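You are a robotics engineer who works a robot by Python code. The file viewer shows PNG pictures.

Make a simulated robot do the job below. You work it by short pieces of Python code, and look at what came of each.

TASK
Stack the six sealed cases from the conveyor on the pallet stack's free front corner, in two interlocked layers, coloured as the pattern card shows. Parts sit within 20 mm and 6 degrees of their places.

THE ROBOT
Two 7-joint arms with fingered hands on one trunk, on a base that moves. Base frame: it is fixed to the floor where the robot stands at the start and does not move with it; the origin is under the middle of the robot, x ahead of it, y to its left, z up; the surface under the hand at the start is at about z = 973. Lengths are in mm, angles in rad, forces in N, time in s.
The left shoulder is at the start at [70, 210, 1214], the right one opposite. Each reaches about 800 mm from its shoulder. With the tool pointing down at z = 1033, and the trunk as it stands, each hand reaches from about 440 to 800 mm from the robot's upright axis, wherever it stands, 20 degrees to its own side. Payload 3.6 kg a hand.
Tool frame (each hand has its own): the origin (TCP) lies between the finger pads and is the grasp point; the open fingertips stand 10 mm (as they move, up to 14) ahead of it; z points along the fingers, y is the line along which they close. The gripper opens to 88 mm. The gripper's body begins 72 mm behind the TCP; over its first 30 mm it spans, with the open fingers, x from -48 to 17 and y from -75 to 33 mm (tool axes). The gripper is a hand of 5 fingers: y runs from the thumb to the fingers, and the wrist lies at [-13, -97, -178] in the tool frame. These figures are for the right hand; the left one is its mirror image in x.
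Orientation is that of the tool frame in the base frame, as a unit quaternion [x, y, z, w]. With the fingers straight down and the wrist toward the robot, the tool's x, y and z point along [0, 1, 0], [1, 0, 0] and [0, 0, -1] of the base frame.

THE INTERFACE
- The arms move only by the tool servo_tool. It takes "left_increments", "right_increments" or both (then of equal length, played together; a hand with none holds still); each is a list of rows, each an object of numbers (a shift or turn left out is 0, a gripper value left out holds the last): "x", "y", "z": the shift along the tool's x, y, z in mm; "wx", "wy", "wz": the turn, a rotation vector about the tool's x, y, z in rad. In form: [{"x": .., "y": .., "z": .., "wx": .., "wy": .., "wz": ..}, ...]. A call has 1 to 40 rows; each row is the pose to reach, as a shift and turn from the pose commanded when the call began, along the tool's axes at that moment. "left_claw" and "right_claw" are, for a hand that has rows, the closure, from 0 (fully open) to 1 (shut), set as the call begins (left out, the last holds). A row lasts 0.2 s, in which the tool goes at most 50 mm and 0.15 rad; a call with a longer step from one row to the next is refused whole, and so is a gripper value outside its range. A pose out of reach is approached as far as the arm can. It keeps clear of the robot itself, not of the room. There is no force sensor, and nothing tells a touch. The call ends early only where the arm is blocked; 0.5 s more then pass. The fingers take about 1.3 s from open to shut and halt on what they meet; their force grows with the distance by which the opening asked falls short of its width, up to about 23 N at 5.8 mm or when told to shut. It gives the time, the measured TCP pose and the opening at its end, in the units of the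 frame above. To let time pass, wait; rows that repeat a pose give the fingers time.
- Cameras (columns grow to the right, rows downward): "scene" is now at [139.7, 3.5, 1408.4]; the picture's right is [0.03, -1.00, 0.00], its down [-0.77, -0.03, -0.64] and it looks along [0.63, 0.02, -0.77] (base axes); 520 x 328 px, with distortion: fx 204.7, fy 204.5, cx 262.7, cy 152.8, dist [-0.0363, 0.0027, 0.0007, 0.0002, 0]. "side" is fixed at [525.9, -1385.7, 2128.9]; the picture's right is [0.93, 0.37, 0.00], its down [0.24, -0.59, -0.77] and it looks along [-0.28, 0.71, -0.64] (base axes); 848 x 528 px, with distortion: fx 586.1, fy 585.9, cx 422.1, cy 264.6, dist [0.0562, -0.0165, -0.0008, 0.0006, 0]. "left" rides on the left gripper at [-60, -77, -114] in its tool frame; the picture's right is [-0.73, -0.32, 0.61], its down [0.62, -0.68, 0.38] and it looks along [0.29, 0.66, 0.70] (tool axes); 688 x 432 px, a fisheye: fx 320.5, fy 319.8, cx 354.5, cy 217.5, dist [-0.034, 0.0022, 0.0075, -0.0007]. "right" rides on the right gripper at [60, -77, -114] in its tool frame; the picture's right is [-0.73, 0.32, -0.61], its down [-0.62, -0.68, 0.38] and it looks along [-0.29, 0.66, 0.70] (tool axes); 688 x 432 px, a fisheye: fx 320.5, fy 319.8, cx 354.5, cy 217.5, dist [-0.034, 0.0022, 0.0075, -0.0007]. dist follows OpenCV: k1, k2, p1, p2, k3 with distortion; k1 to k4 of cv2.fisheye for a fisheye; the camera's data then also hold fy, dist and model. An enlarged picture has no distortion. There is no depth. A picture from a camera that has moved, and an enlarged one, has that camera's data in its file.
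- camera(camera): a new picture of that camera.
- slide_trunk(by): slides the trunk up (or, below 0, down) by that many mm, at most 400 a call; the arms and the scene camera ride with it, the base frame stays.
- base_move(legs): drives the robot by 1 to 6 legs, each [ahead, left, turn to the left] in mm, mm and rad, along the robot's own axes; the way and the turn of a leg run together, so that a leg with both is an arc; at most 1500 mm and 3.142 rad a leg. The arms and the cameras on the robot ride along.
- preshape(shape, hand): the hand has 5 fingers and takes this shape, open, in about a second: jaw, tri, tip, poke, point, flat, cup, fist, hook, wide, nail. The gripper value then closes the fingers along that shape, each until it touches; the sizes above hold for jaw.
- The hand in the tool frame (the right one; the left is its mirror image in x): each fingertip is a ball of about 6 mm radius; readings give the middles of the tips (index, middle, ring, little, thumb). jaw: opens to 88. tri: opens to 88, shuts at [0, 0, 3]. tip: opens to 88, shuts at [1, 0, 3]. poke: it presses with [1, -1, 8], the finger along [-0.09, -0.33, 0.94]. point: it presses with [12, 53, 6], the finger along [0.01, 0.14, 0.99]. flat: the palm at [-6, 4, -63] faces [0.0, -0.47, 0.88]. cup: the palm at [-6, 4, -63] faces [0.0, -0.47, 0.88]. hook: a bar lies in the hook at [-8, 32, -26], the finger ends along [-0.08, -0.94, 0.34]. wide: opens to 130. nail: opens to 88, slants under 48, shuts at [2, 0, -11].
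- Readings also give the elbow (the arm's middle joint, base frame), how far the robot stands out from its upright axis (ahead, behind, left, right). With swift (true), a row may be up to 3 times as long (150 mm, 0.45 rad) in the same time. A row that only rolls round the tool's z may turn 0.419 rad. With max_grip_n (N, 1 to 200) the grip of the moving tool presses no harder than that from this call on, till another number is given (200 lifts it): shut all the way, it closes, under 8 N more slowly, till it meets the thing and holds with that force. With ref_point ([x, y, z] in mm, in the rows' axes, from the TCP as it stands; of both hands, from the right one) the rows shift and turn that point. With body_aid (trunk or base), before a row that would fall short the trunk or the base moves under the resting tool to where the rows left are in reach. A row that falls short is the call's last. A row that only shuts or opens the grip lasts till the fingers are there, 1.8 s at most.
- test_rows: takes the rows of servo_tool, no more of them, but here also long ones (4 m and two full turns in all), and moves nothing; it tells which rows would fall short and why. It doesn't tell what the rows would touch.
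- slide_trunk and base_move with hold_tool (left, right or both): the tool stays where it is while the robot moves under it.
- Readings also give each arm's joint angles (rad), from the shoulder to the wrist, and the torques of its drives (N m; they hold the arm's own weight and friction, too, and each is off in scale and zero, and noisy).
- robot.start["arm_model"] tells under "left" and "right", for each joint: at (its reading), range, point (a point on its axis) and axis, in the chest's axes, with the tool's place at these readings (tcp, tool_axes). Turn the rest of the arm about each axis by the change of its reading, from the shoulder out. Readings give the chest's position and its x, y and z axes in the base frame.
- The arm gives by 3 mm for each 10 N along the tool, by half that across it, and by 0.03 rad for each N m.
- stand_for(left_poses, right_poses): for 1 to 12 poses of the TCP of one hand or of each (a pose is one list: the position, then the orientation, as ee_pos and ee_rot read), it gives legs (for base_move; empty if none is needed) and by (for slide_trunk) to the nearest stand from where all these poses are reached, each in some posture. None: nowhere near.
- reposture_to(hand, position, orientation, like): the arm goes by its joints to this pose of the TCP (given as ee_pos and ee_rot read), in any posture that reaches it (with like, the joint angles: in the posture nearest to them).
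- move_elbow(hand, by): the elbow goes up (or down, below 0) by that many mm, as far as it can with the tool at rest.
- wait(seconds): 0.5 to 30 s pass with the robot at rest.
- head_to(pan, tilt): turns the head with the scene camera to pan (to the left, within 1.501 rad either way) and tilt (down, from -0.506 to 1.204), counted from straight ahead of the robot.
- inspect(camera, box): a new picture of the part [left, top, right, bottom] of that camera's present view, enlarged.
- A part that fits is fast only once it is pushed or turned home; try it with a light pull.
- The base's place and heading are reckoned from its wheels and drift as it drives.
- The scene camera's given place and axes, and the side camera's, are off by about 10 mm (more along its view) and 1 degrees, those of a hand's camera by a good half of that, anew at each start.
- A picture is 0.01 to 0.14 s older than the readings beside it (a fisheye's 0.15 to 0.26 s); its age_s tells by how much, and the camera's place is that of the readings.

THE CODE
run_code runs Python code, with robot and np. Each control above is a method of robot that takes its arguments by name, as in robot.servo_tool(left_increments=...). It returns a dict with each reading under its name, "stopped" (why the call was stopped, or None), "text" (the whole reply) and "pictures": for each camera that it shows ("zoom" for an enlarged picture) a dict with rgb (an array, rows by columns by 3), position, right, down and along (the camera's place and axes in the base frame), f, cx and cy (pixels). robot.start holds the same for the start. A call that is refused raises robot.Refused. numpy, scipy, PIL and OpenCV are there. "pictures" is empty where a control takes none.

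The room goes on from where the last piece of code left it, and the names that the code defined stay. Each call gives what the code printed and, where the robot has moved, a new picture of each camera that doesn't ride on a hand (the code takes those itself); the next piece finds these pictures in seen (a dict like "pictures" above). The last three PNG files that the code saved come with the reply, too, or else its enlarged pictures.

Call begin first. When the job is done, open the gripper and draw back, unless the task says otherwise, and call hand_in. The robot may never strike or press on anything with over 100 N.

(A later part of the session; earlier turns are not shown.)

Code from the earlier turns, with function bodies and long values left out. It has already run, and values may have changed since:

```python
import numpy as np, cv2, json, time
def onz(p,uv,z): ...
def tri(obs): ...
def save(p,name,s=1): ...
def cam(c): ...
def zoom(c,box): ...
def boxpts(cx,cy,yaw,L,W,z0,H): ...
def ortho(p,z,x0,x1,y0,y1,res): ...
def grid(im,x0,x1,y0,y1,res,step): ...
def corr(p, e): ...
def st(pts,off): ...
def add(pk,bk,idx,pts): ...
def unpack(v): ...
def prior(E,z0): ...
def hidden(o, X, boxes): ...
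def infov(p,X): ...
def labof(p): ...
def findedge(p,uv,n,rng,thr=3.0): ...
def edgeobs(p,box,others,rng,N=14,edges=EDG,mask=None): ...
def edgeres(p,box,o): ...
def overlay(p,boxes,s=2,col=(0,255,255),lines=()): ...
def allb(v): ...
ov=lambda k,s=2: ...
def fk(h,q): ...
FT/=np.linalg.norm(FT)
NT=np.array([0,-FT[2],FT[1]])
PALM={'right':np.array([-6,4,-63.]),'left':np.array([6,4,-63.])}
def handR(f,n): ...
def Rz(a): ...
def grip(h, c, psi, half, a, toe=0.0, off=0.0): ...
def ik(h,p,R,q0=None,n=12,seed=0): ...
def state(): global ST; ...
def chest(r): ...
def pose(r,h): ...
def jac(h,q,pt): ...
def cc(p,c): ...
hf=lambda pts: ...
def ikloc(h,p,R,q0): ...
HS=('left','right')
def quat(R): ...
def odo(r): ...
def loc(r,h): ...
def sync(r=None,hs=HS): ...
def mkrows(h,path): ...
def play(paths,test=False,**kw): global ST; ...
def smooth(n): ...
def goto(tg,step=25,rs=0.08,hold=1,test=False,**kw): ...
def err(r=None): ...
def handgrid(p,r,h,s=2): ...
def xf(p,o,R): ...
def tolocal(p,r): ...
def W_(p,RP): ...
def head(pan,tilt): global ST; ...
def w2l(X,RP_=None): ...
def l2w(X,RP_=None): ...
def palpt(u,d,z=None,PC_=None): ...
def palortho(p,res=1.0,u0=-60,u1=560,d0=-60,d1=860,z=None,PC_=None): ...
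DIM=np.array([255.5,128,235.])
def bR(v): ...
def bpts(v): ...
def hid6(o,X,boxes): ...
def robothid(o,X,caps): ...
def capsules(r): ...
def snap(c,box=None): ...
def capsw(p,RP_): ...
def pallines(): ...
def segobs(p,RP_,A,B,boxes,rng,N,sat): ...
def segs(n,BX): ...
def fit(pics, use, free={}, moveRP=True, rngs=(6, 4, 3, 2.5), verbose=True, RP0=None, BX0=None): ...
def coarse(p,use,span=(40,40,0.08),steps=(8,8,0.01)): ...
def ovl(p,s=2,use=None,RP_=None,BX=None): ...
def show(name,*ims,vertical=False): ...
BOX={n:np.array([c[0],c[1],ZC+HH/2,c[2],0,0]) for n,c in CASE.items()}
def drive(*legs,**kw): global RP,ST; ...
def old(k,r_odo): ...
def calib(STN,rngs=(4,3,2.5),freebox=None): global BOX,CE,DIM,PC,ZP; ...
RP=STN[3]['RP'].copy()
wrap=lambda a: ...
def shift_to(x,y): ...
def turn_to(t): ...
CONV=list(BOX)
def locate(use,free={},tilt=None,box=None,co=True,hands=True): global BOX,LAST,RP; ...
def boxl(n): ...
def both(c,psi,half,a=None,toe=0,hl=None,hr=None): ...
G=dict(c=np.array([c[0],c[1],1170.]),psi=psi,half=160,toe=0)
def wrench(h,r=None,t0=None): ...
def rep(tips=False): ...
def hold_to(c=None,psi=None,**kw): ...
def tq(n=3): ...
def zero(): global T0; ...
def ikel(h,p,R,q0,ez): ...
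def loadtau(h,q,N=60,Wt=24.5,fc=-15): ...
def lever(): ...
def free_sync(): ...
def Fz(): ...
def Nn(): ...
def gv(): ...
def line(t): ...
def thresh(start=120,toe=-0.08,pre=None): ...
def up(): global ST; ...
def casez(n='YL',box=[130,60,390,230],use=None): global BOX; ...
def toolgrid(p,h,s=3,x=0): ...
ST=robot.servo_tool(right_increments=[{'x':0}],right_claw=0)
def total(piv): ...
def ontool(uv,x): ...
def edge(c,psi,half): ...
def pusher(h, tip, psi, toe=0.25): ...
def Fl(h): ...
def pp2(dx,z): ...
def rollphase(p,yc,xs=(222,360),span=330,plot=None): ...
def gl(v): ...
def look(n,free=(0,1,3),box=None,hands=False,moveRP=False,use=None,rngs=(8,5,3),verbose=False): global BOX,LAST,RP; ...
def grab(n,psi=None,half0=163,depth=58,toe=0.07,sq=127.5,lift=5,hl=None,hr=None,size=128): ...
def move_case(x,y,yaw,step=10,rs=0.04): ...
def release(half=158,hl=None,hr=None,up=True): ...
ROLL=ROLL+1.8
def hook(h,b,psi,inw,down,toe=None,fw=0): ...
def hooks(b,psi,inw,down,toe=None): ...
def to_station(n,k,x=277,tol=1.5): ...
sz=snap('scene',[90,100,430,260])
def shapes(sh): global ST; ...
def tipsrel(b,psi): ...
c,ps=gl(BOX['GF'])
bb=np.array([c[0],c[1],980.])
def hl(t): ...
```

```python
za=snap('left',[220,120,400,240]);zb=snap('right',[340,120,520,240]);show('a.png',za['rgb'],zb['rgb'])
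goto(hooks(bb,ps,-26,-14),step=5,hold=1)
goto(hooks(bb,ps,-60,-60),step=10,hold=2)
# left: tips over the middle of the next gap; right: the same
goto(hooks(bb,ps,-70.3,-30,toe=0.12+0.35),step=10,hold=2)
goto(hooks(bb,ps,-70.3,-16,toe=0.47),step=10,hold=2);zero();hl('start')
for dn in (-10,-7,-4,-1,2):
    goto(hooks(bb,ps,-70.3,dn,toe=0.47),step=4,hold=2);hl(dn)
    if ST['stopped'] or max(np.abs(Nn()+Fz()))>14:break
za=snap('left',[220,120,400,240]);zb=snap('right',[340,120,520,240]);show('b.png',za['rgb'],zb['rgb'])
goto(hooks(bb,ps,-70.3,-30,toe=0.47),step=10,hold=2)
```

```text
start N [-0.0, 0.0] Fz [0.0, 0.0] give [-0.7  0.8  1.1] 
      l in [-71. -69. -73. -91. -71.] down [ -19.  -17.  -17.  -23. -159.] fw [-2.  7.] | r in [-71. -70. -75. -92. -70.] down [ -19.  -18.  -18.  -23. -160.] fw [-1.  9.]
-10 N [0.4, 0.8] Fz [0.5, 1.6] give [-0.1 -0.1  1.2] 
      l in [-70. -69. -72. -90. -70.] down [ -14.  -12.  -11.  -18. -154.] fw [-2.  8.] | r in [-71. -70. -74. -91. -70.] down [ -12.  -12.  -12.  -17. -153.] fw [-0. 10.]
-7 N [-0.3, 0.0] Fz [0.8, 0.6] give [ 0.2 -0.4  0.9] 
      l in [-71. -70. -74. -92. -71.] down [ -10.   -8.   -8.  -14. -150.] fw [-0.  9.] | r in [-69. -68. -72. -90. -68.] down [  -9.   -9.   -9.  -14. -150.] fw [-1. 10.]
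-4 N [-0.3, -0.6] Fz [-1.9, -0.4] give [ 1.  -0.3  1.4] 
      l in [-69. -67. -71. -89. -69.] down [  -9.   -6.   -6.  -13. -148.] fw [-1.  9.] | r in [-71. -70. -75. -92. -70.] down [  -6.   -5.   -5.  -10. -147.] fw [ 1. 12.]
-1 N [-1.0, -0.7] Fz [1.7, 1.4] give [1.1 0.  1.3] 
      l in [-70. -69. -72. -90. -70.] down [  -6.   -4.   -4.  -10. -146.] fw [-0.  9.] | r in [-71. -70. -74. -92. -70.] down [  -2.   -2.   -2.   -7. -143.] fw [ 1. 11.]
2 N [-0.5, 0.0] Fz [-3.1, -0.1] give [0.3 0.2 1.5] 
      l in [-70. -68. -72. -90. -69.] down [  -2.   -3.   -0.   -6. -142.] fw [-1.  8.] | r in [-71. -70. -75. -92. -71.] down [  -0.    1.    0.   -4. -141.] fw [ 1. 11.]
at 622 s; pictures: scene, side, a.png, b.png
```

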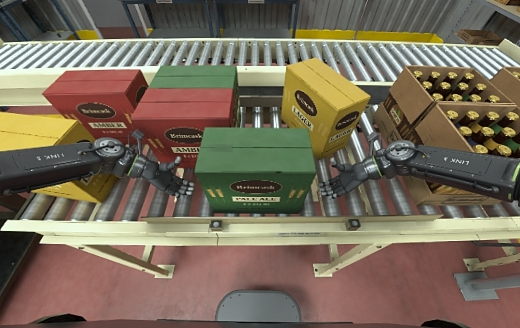

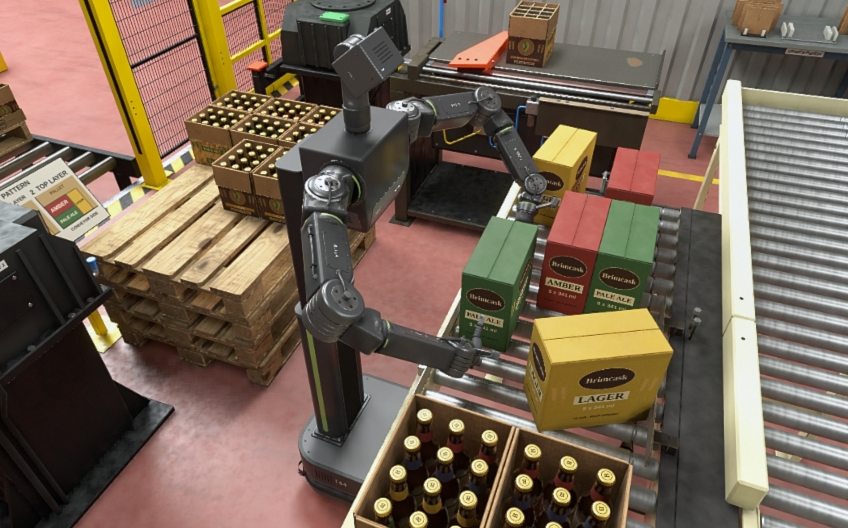

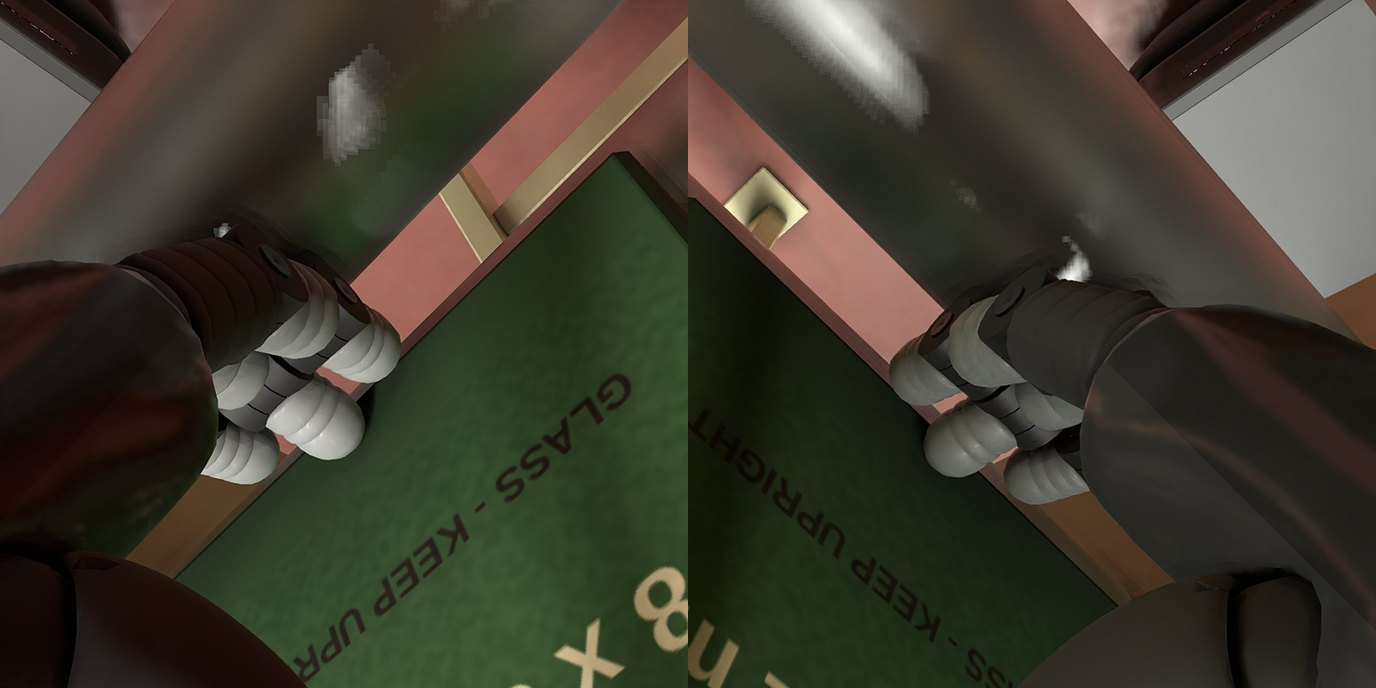

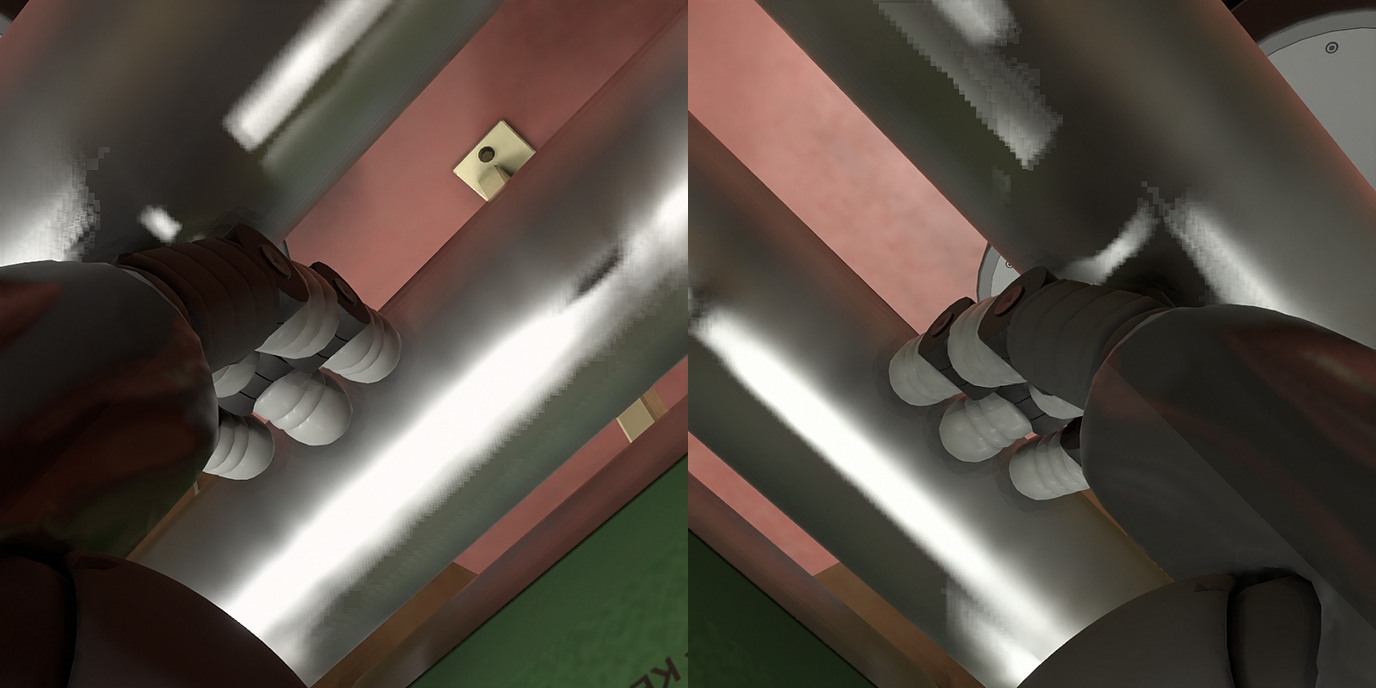

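```python
goto(hooks(bb,ps,-45,-70),step=10,hold=1);shapes('cup')
print(ST['left_fingertips'],ST['right_fingertips'])
TIPW={'right':np.array([-8,90.5,-18.]),'left':np.array([8,90.5,-18.])}
print(look('GF'));c,ps=gl(BOX['GF']);bb=np.array([c[0],c[1],981.]);G['psi']=ps
def slot(tau): return (-5.9+0.656*tau,4.65+0.755*tau)
goto(hooks(bb,ps,*slot(-35)),step=10);goto(hooks(bb,ps,*slot(-18)),step=6,hold=2);zero();hl('start')
for tau in (-8,0,6,12,17,22):
    goto(hooks(bb,ps,*slot(tau)),step=4,hold=2);hl(tau)
    if ST['stopped'] or max(np.abs(Nn()+Fz()))>16:break
za=snap('left',[200,80,420,240]);zb=snap('right',[320,80,540,240]);show('a.png',za['rgb'],zb['rgb'])
```

```text
[[-16.9, 83.4, -23.5], [7.5, 92.4, -19.8], [32.6, 82.7, -22.0], [54.1, 64.0, -32.7], [-44.8, 33.7, -28.9]] [[14.7, 81.4, -21.2], [-7.8, 90.3, -18.1], [-31.5, 83.4, -22.0], [-51.3, 64.9, -32.2], [49.6, 27.6, -27.4]]
[ 277.345 -231.494 1096.463    1.571    0.001   -0.   ]
start N [-0.0, 0.0] Fz [0.0, 0.0] give [-0.4 -0.6 -0.5] 
      l in [-25. -20. -22. -36. -35.] down [-15.  -6. -15. -33. -63.] fw [ 1. 53.] | r in [-20. -17. -22. -31. -32.] down [-17.  -7. -15. -34. -64.] fw [-1. 52.]
-8 N [0.5, 0.4] Fz [-0.8, -1.8] give [-0.2  0.3 -0. ] 
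      l in [-18. -13. -17. -29. -28.] down [ -8.   0.  -9. -27. -57.] fw [-0. 52.] | r in [-15. -12. -17. -26. -27.] down [ -9.   1.  -8. -26. -57.] fw [ 0. 54.]
0 N [-1.9, 1.6] Fz [0.2, 1.0] give [ 0.6 -0.9  0.3] 
      l in [-12.  -6.  -9. -22. -22.] down [ -2.   6.  -2. -21. -51.] fw [-0. 53.] | r in [ -9.  -6. -11. -20. -20.] down [ -4.   6.  -2. -21. -51.] fw [ 1. 54.]
6 N [-1.6, 0.6] Fz [-2.6, -1.7] give [-0.6  0.8  0.4] 
      l in [ -9.  -4.  -7. -20. -19.] down [  2.  10.   2. -17. -47.] fw [-1. 52.] | r in [ -8.  -4.  -9. -18. -19.] down [  2.  11.   3. -16. -46.] fw [-0. 53.]
12 N [-1.8, 0.4] Fz [-4.7, -0.8] give [ 0.2 -0.4  0.7] 
      l in [ -3.  -0.  -5. -14. -14.] down [  5.  14.   7. -13. -44.] fw [ 0. 53.] | r in [ -5.   1.  -4. -13. -14.] down [  7.  16.   8. -11. -41.] fw [ 0. 53.]
17 N [-2.7, 1.2] Fz [-7.3, 0.4] give [-0.3 -1.   1.6] 
      l in [ -1.   3.  -1. -11. -11.] down [  8.  19.   9. -10. -40.] fw [ 0. 53.] | r in [-0.  5.  2. -9. -9.] down [ 10.  19.  11.  -9. -39.] fw [-1. 52.]
22 N [1.0, 4.1] Fz [-10.5, -4.2] give [-0.3 -1.   0.9] 
      l in [ 3. 10.  4. -8. -9.] down [ 13.  18.  14.  -6. -36.] fw [-1. 54.] | r in [ 4. 11.  3. -7. -8.] down [ 14.  21.  16.  -4. -34.] fw [-0. 52.]
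at 640 s; pictures: scene, side, a.png
```

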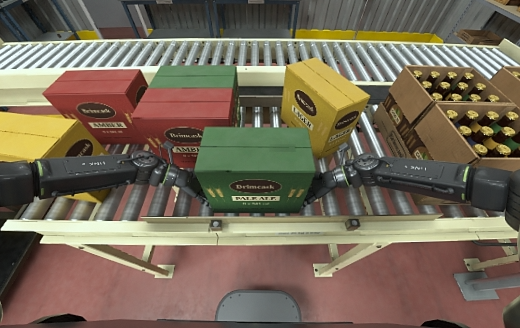

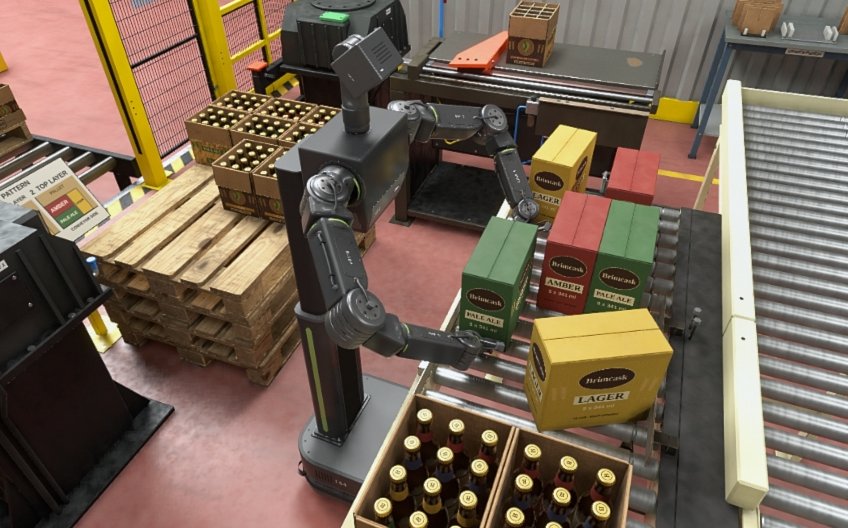

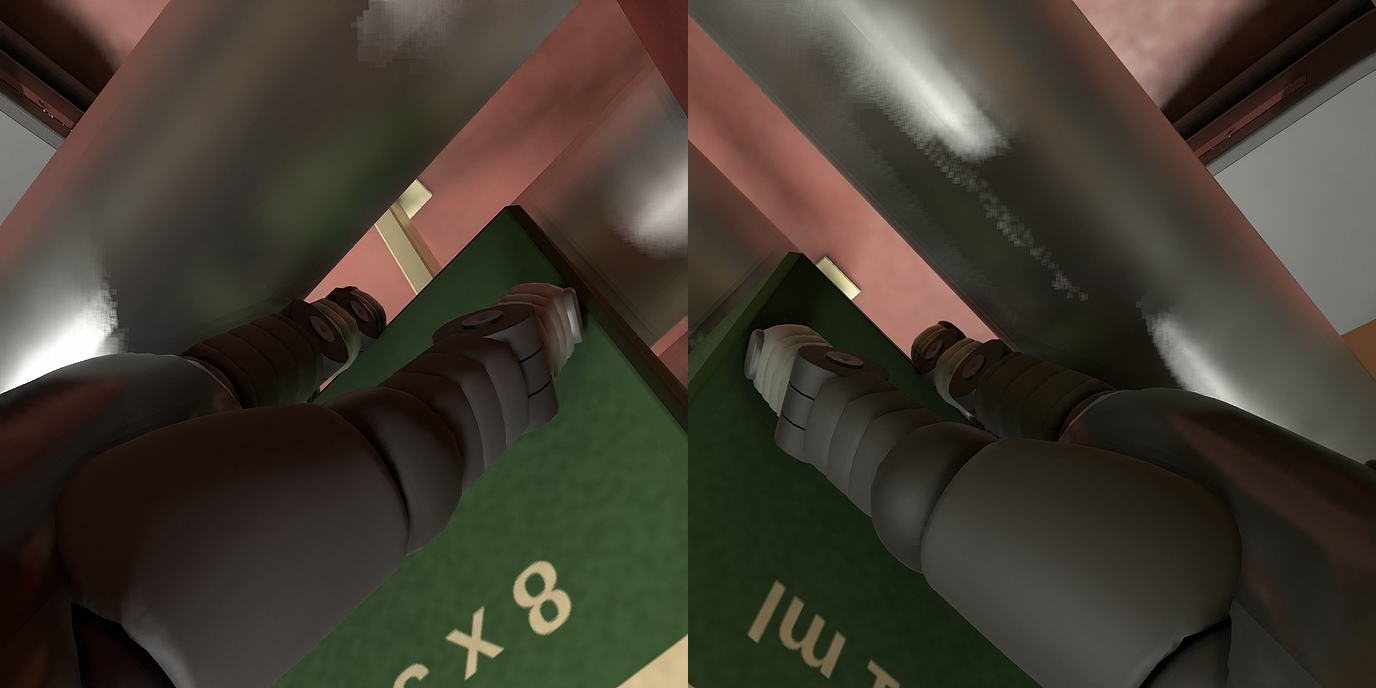

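```python
goto(hooks(bb,ps,*slot(26)),step=4,hold=2);hl(26)
i0,d0=slot(26)
for di,up in ((3,3),(5,7),(6,11),(6,15),(6,20)):
    goto(hooks(bb+[0,0,up],ps,i0+di,d0),step=4,hold=2);hl((di,up))
    if ST['stopped'] or max(np.hypot(Nn(),Fz()))>42:break
print(look('GF',free=range(6)));show('a.png',ovl(LAST[1]))
```

```text
26 N [4.4, 7.0] Fz [-12.7, -9.5] give [-0.3  1.1  3.6] 
      l in [ 2.  9.  3. -7. -9.] down [ 14.  22.  15.  -5. -36.] fw [-1. 53.] | r in [ 2.  9.  4. -6. -8.] down [ 15.  20.  16.  -4. -35.] fw [ 1. 54.]
(3, 3) N [6.9, 9.2] Fz [-7.1, -3.0] give [1.8 2.6 1.6] 
      l in [ 3. 10.  4. -6. -8.] down [ 14.  19.  15.  -6. -35.] fw [-0. 54.] | r in [ 2. 10.  5. -6. -8.] down [ 15.  22.  15.  -4. -34.] fw [ 2. 55.]
(5, 7) N [10.4, 12.7] Fz [-3.9, 5.3] give [ 1.6  4.5 -1. ] 
      l in [ 2.  7.  4. -5. -8.] down [ 11.  19.  11.  -8. -36.] fw [ 1. 54.] | r in [ 3. 10.  5. -5. -7.] down [ 13.  22.  14.  -4. -35.] fw [ 1. 52.]
(6, 11) N [14.5, 15.0] Fz [6.9, 9.2] give [ 2.5  6.3 -2.8] 
      l in [ 2.  7.  4. -6. -8.] down [ 10.  15.  11. -10. -37.] fw [ 4. 53.] | r in [ 1.  8.  4. -5. -8.] down [ 12.  16.  12.  -8. -37.] fw [ 2. 54.]
(6, 15) N [16.6, 17.1] Fz [17.2, 14.3] give [ 1.9  6.5 -5.1] 
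      l in [-1.  6.  2. -8. -9.] down [  8.  16.   9. -12. -41.] fw [ 0. 51.] | r in [ 3.  8.  4. -5. -6.] down [  7.  17.  10. -10. -40.] fw [ 1. 54.]
(6, 20) N [17.1, 18.9] Fz [17.4, 21.1] give [ 1.9  7.3 -6.6] 
      l in [-2.  5. -1. -8. -8.] down [  5.  11.   7. -16. -49.] fw [ 1. 56.] | r in [ 1.  5.  2. -8. -8.] down [  5.  14.   6. -12. -43.] fw [ 1. 53.]
[ 277.053 -230.995 1097.254    1.568    0.001    0.005]
at 648 s; pictures: scene, side, a.png
```

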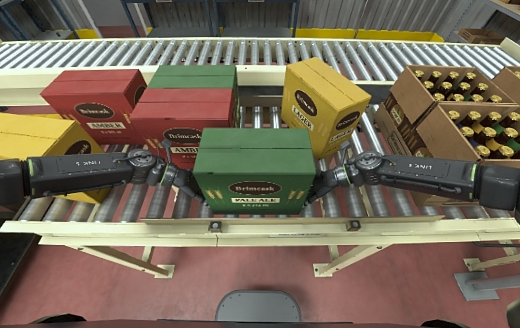

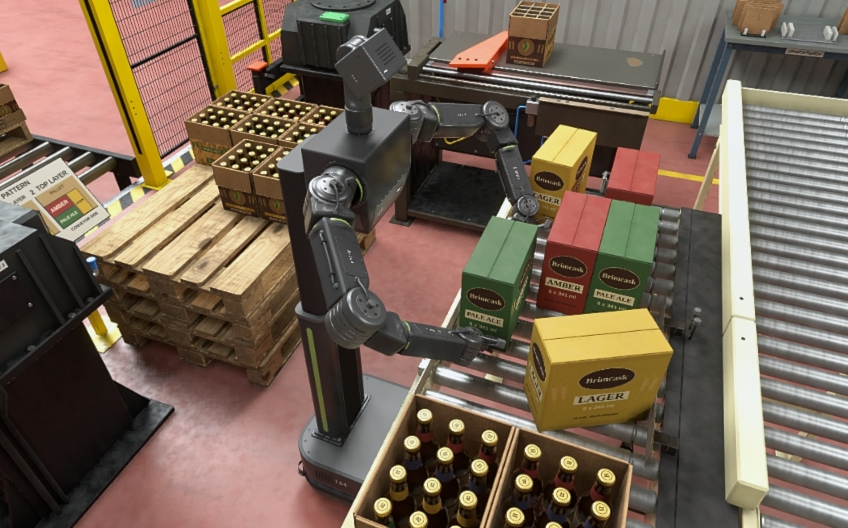

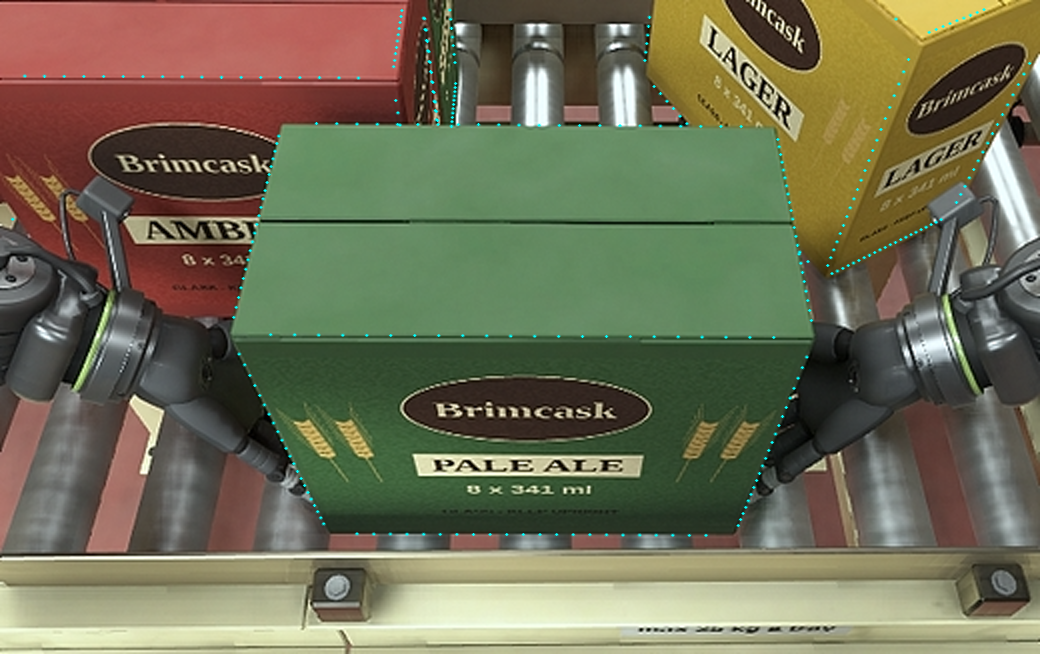

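```python
def toes():
    return [round(float(np.degrees(np.arcsin(-(1 if h=='left' else -1)*(Rz(G['psi']).T@(loc(ST,h)[1]@FT))[1]))),1) for h in HS]
goto(hooks(bb,ps,*slot(10)),step=4,hold=1)
T1=np.radians(36);T2=np.radians(42)
goto(hooks(bb,ps,*slot(27),toe=T1),step=4,hold=2);hl(27);i0,d0=slot(27)
for di,up,t in ((7,3,np.radians(39)),(12,6,T2),(13,10,T2),(13,15,T2),(13,20,T2),(13,26,T2)):
    goto(hooks(bb+[0,0,up],ps,i0+di,d0,toe=t),step=4,hold=2);hl((di,up));print('      toe',toes())
    if ST['stopped'] or max(np.hypot(Nn(),Fz()))>43:break
print(look('GF',free=range(6)));show('a.png',ovl(LAST[1]))
```

```text
27 N [-0.2, 1.7] Fz [-12.2, -1.9] give [-0.3 -0.1  2.4] 
      l in [  3.  11.   7.  -7. -10.] down [ 16.  23.  13.  -0. -32.] fw [-1. 54.] | r in [ 8. 11.  7. -5. -8.] down [ 14.  25.  19.   1. -29.] fw [ 0. 52.]
(7, 3) N [8.9, 8.8] Fz [-8.6, 4.1] give [-0.4  3.8  0.9] 
      l in [ 5. 14.  6. -6. -9.] down [ 15.  20.  16.  -4. -34.] fw [-2. 52.] | r in [  6.  13.   8.  -6. -10.] down [ 18.  25.  19.   1. -28.] fw [-2. 52.]
      toe [37.8, 38.4]
(12, 6) N [13.0, 13.8] Fz [-0.1, 7.3] give [ 0.8  5.3 -2.3] 
      l in [ 9. 12.  7. -6. -8.] down [ 13.  25.  17.  -3. -31.] fw [-0. 53.] | r in [10. 16.  9. -3. -7.] down [ 17.  26.  20.   0. -28.] fw [-0. 54.]
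      toe [40.8, 40.7]
(13, 10) N [15.4, 16.1] Fz [15.6, 16.7] give [ 1.8  7.  -6.1] 
      l in [ 7. 12.  9. -5. -9.] down [ 15.  25.  15.  -3. -31.] fw [ 1. 53.] | r in [ 8. 15. 10. -3. -7.] down [ 18.  24.  17.  -2. -30.] fw [ 1. 54.]
      toe [40.6, 40.5]
(13, 15) N [15.2, 15.9] Fz [20.2, 19.0] give [ 1.3  7.7 -7.3] 
      l in [  5.  10.   8.  -6. -10.] down [ 14.  25.  14.  -4. -33.] fw [ 1. 52.] | r in [ 7. 12.  8. -3. -7.] down [ 11.  19.  13.  -8. -39.] fw [ 1. 55.]
      toe [40.8, 40.5]
(13, 20) N [15.8, 15.8] Fz [26.0, 20.7] give [ 2.3  8.7 -8.4] 
      l in [ 4.  8.  5. -6. -9.] down [ 11.  18.  12. -10. -40.] fw [ 0. 54.] | r in [  4.  10.   4.  -7. -10.] down [  9.  15.  10.  -8. -41.] fw [ 3. 56.]
      toe [40.6, 39.9]
(13, 26) N [19.6, 16.2] Fz [26.8, 22.8] give [ 2.6  9.2 -9.2] 
      l in [  2.   9.   3. -10. -12.] down [  2.  10.   4. -14. -45.] fw [ 3. 56.] | r in [ 9. 14.  6. -5. -7.] down [ -1.   8.   6. -15. -42.] fw [ 3. 52.]
      toe [39.6, 39.6]
[ 266.759 -229.851 1102.913    1.568   -0.112    0.   ]
at 659 s; pictures: scene, side, a.png
```

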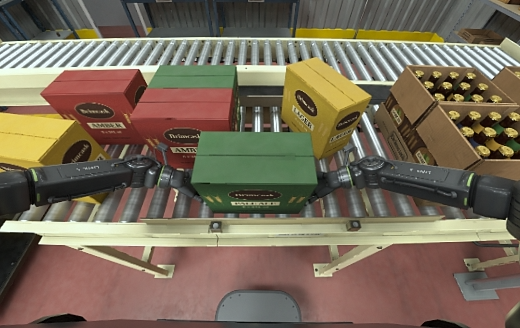

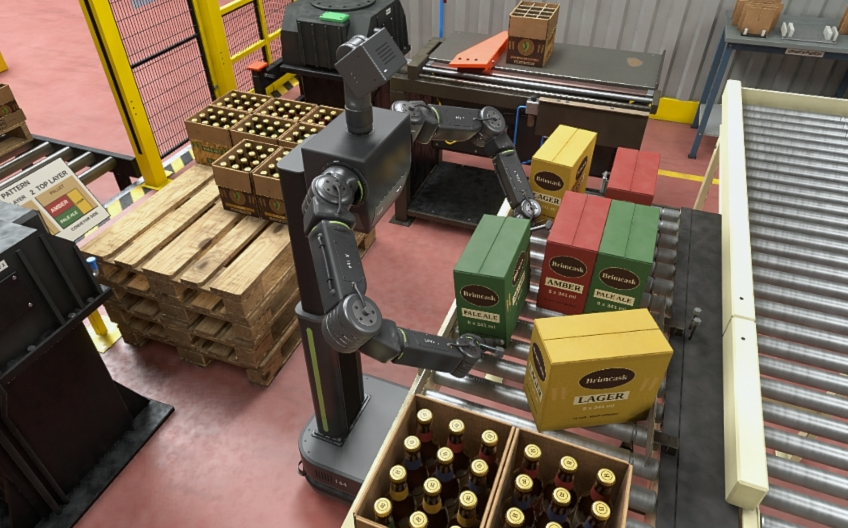

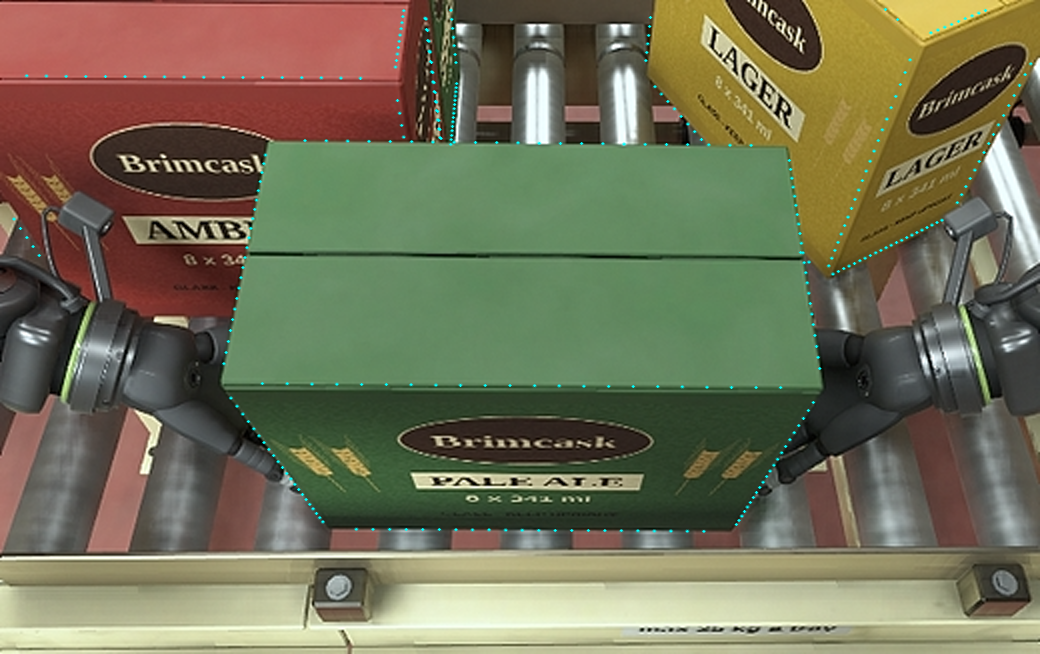

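```python
rep(True)
for h in HS:
    t=np.array(ST[h+'_fingertips'])-PALM[h];print(h,'f',(t@FT).round(),'n',(t@NT).round(),'x',t[:,0].round())
za=snap('left',[200,80,420,240]);zb=snap('right',[320,80,540,240]);show('b.png',za['rgb'],zb['rgb'])
goto(hooks(bb+[0,0,8],ps,i0+12,d0,toe=T2),step=2,hold=2);hl('down')
goto(hooks(bb,ps,*slot(24),toe=T1),step=3,hold=2);hl('rest')
BOX['GF']=np.array([277.3,-231,1097,1.57,0,0]);print(look('GF',free=range(6)))
```

```text
l palm [   3.9  143.1 -107.3] give [ 2.2 12.5 -6.9] rot [ 0.042 -0.009  0.007] F [ -9. -20.  27.] M [-1.2 -0.2  0.8] tau [17.  -7.8 13.5 12.9  3.8  3.7 -0. ]
     tips n [-2.1 -2.  -3.  -1.4 17.2]
  r palm [   4.4 -211.2 -106.9] give [ 2.7 -7.4 -6.5] rot [-0.042 -0.006 -0.002] F [-3. 16. 23.] M [ 2.2  0.1 -0.4] tau [18.3 -5.9 13.8  9.8  4.4  2.8 -0.1]
     tips n [ 1.  -1.2 -5.7 -0.8 14.4]
left f [88. 98. 90. 67. 43.] n [-2. -2. -3. -1. 17.] x [-22.   2.  25.  48. -51.]
right f [88. 97. 90. 67. 45.] n [ 1. -1. -6. -1. 14.] x [ 22.  -2. -25. -48.  48.]
down N [15.3, 16.8] Fz [7.9, 10.4] give [ 2.4  7.7 -4.8] 
      l in [  6.  11.   7.  -7. -10.] down [ 15.  22.  15.  -2. -31.] fw [ 1. 54.] | r in [ 7. 12.  8. -7. -9.] down [ 15.  23.  15.  -0. -31.] fw [ 3. 57.]
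rest N [-5.0, -0.4] Fz [-3.8, -3.1] give [ 1.3 -3.1  1.7] 
      l in [10. 15. 10. -3. -7.] down [ 12.  21.  14.  -3. -31.] fw [ 1. 52.] | r in [ 6. 10.  5. -5. -8.] down [ 14.  24.  17.  -3. -33.] fw [ 4. 55.]
[ 278.72  -231.797 1096.548    1.573    0.003    0.001]
at 664 s; pictures: scene, side, b.png
```

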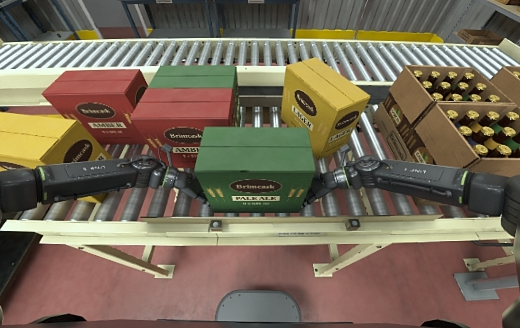

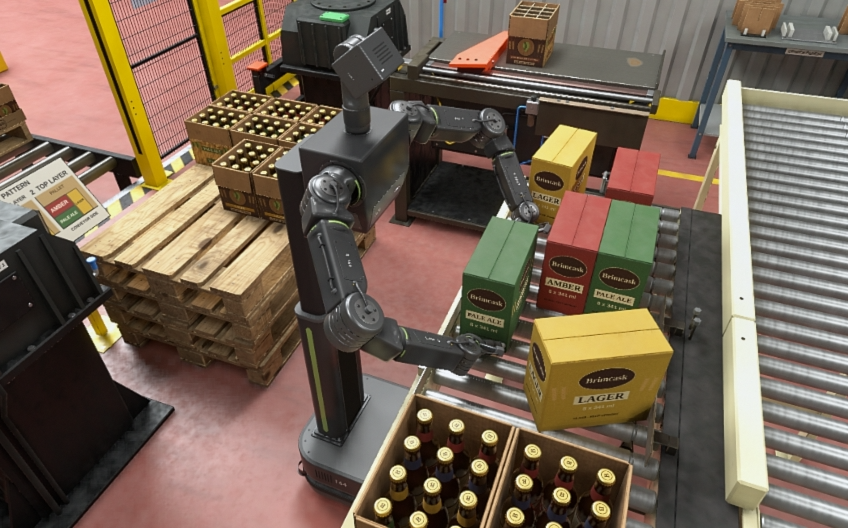

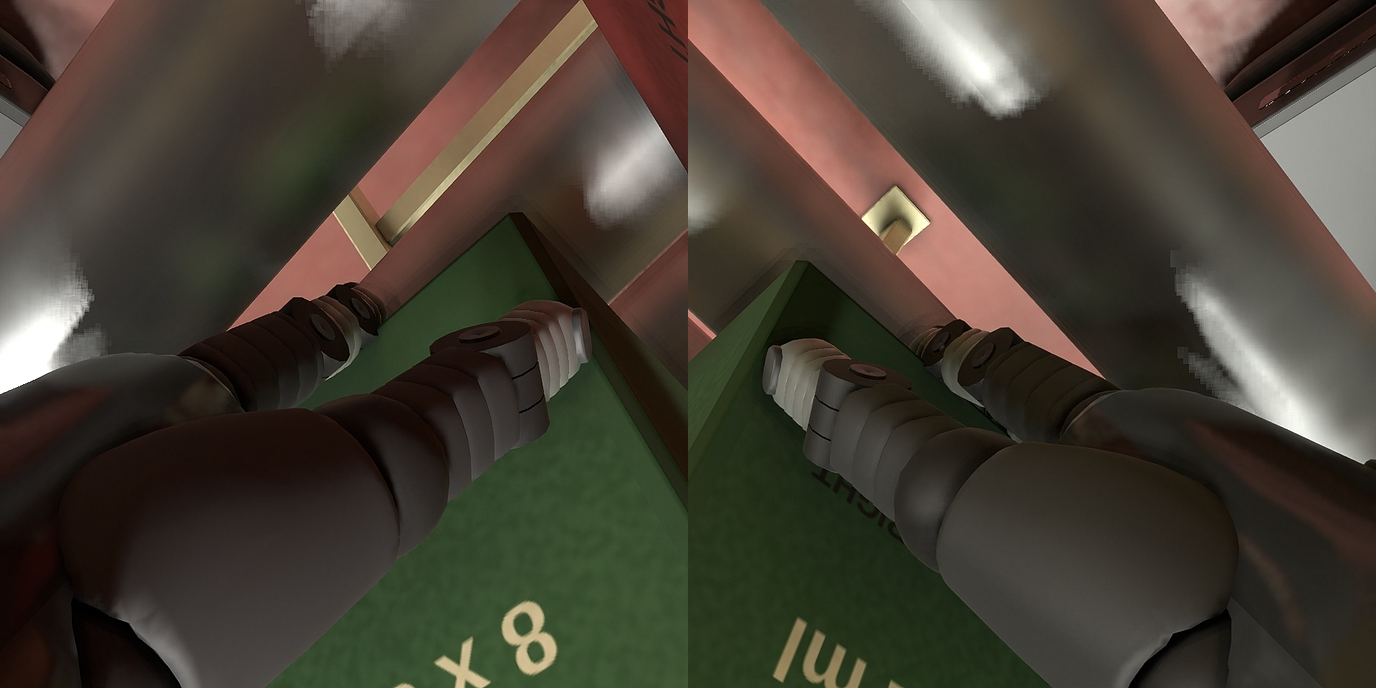

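```python
goto(hooks(bb,ps,*slot(27),toe=T1),step=3,hold=1)
goto(hooks(bb+[0,0,5],ps,i0+8,d0,toe=np.radians(40)),step=3,hold=2);hl('preload')
for h in HS:
    ST=robot.preshape(shape='wide',hand=h);print(ST['stopped']);hl(h)
ST=robot.wait(seconds=1);hl('wait');print(toes())
for h in HS:
    t=np.array(ST[h+'_fingertips'])-PALM[h];print(h,'f',(t@FT).round(),'n',(t@NT).round(),'x',t[:,0].round())
print(look('GF',free=range(6)));show('a.png',ovl(LAST[1]));show('b.png',snap('left')['rgb'],snap('right')['rgb'])
```

```text
preload N [8.7, 10.9] Fz [-5.5, 1.8] give [1.4 3.9 0.3] 
      l in [ 3. 13.  4. -6. -9.] down [ 16.  20.  18.  -2. -33.] fw [ 1. 52.] | r in [ 6. 10.  5. -5. -9.] down [ 15.  24.  18.  -3. -32.] fw [-0. 54.]
None
left N [5.9, 8.4] Fz [-2.6, 5.9] give [1.1 2.4 0.3] 
      l in [13. 20. 14. -4. -7.] down [   6.   -2.    2.   -2. -138.] fw [-0. 17.] | r in [ 9. 18. 10. -2. -5.] down [ 16.  20.  17.  -2. -35.] fw [ 1. 53.]
None
right N [2.4, 5.4] Fz [-2.8, 3.6] give [0.9 1.4 1. ] 
      l in [19. 21. 16. -2. -8.] down [  -3.   -7.   -1.   -2. -141.] fw [-1.  7.] | r in [19. 23. 16. -4. -5.] down [  -0.   -2.    5.    0. -136.] fw [ 1. 16.]
wait N [1.6, 3.1] Fz [-6.8, -0.0] give [0.8 1.1 1.1] 
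      l in [20. 22. 17. -2. -9.] down [  -3.   -6.   -0.   -1. -141.] fw [-0.  8.] | r in [ 20.  20.  17.  -3. -10.] down [  -2.   -4.    0.   -0. -140.] fw [ 0. 10.]
[39.3, 39.4]
left f [ 83.  81.  82.  69. -43.] n [14. 17. 10. -4. 79.] x [-11.   3.  17.  33.  -6.]
right f [ 83.  81.  82.  70. -43.] n [14. 16. 11. -4. 80.] x [ 11.  -3. -17. -33.   7.]
[ 256.423 -232.196 1107.054    1.636   -0.14     0.006]
at 670 s; pictures: scene, side, a.png, b.png
```

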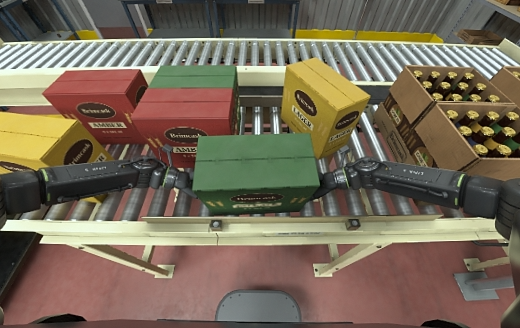

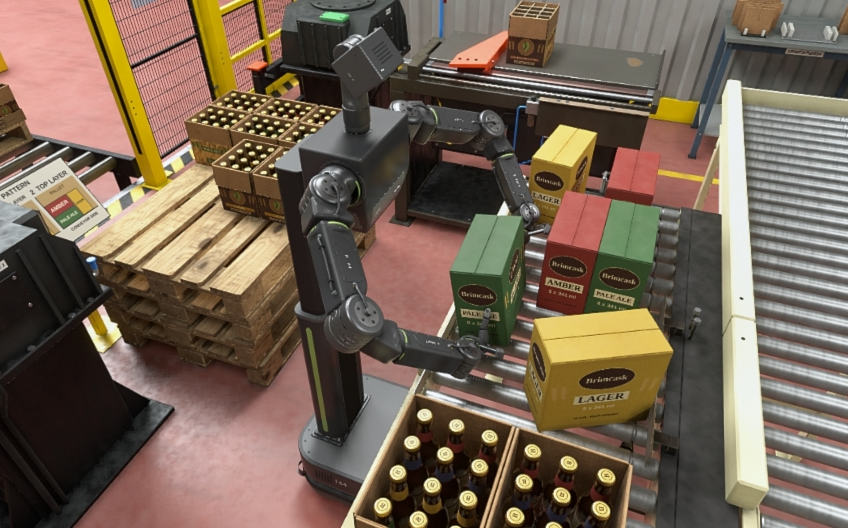

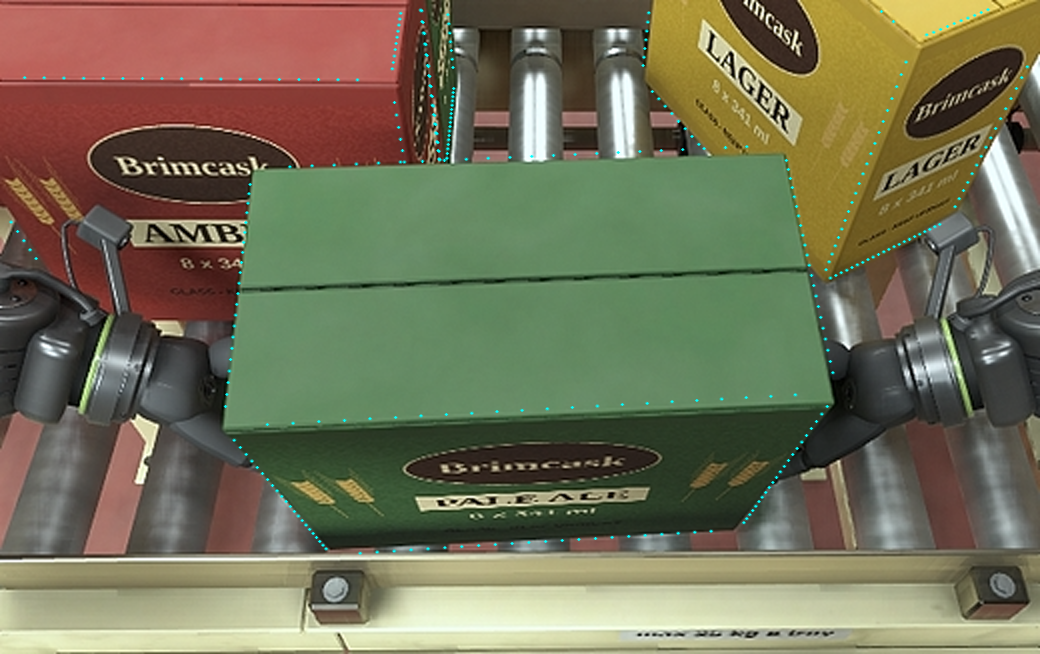

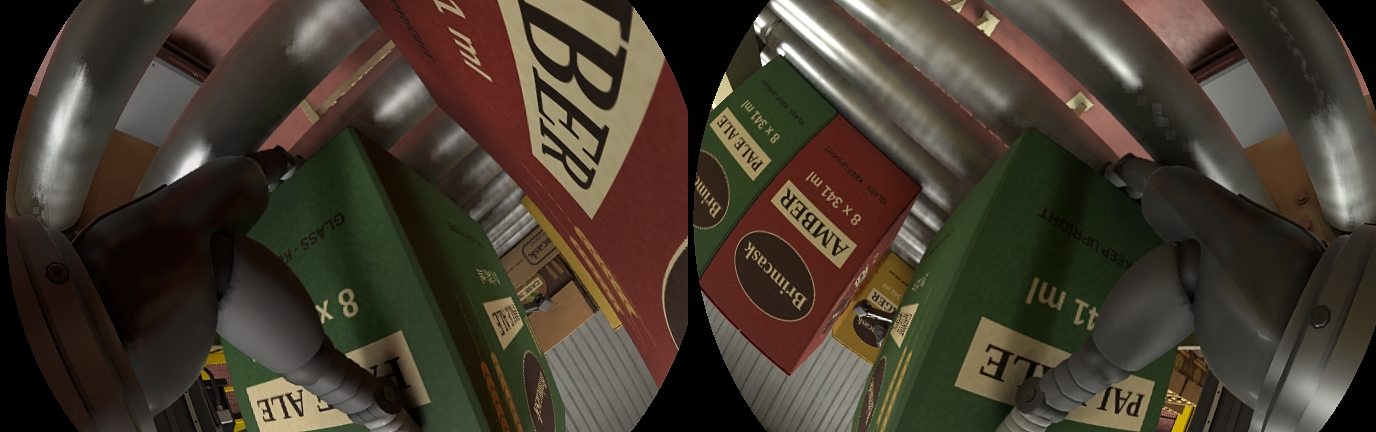

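```python
def caseframe(n):
    v=BOX[n];Rb=Rz(-RP[2])@bR(v);c=w2l(v[:3])
    # grip axes: x across the case (ahead), y along it (left), z up
    Rg=np.c_[-Rb[:,1],Rb[:,0],Rb[:,2]]
    if Rg[1,1]<0: Rg=Rg*[-1,-1,1]
    return c-Rg[:,2]*DIM[2]/2,Rg
def tipscase(n,pr=True):
    b,Rg=caseframe(n);out={}
    for h in HS:
        p,R=loc(ST,h);sg=1 if h=='left' else -1;t=(np.array(ST[h+'_fingertips'])@R.T+p-b)@Rg;out[h]=t
        f=Rg.T@(R@FT);x=Rg.T@R[:,0]*sg*-1
        if pr: print(h[0],'in',(DIM[0]/2-sg*t[:,1]).round(0),'down',(-t[:,2]).round(0),'fw',t[:,0].round(0),'toe %.1f'%np.degrees(np.arcsin(-sg*f[1])),'x',x.round(3))
    return out
print(look('GF',free=range(6),rngs=(8,8,6,4,3)));print(look('GF',free=range(6),hands=True,verbose=True));tipscase('GF');print(caseframe('GF'))
show('a.png',ovl(LAST[1]));show('b.png',ovl(LAST[2],1),ovl(LAST[3],1))
```

```text
[ 256.816 -231.479 1104.902    1.623   -0.154    0.002]
fit n=252 med=0.28 inl=0.92 RP [-158.711 -234.23    -0.011] {'GF': [256.812, -231.193, 1104.862, 1.629, -0.153, -0.002]}
[ 256.812 -231.193 1104.862    1.629   -0.153   -0.002]
l in [23. 24. 18. -2. -7.] down [   9.    4.    7.    4. -128.] fw [ 22.   8.  -6. -21.  38.] toe 39.4 x [ 0.988 -0.059 -0.146]
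r in [ 17.  19.  16.  -3. -11.] down [   8.    3.    5.    2. -130.] fw [ 10.  -4. -19. -35.  25.] toe 39.2 x [ 0.987 -0.051 -0.15 ]
(array([433.297,   9.315, 989.141]), array([[ 0.986, -0.069, -0.152],
       [ 0.068,  0.998, -0.013],
       [ 0.153,  0.002,  0.988]]))
at 670 s; pictures: a.png, b.png
```

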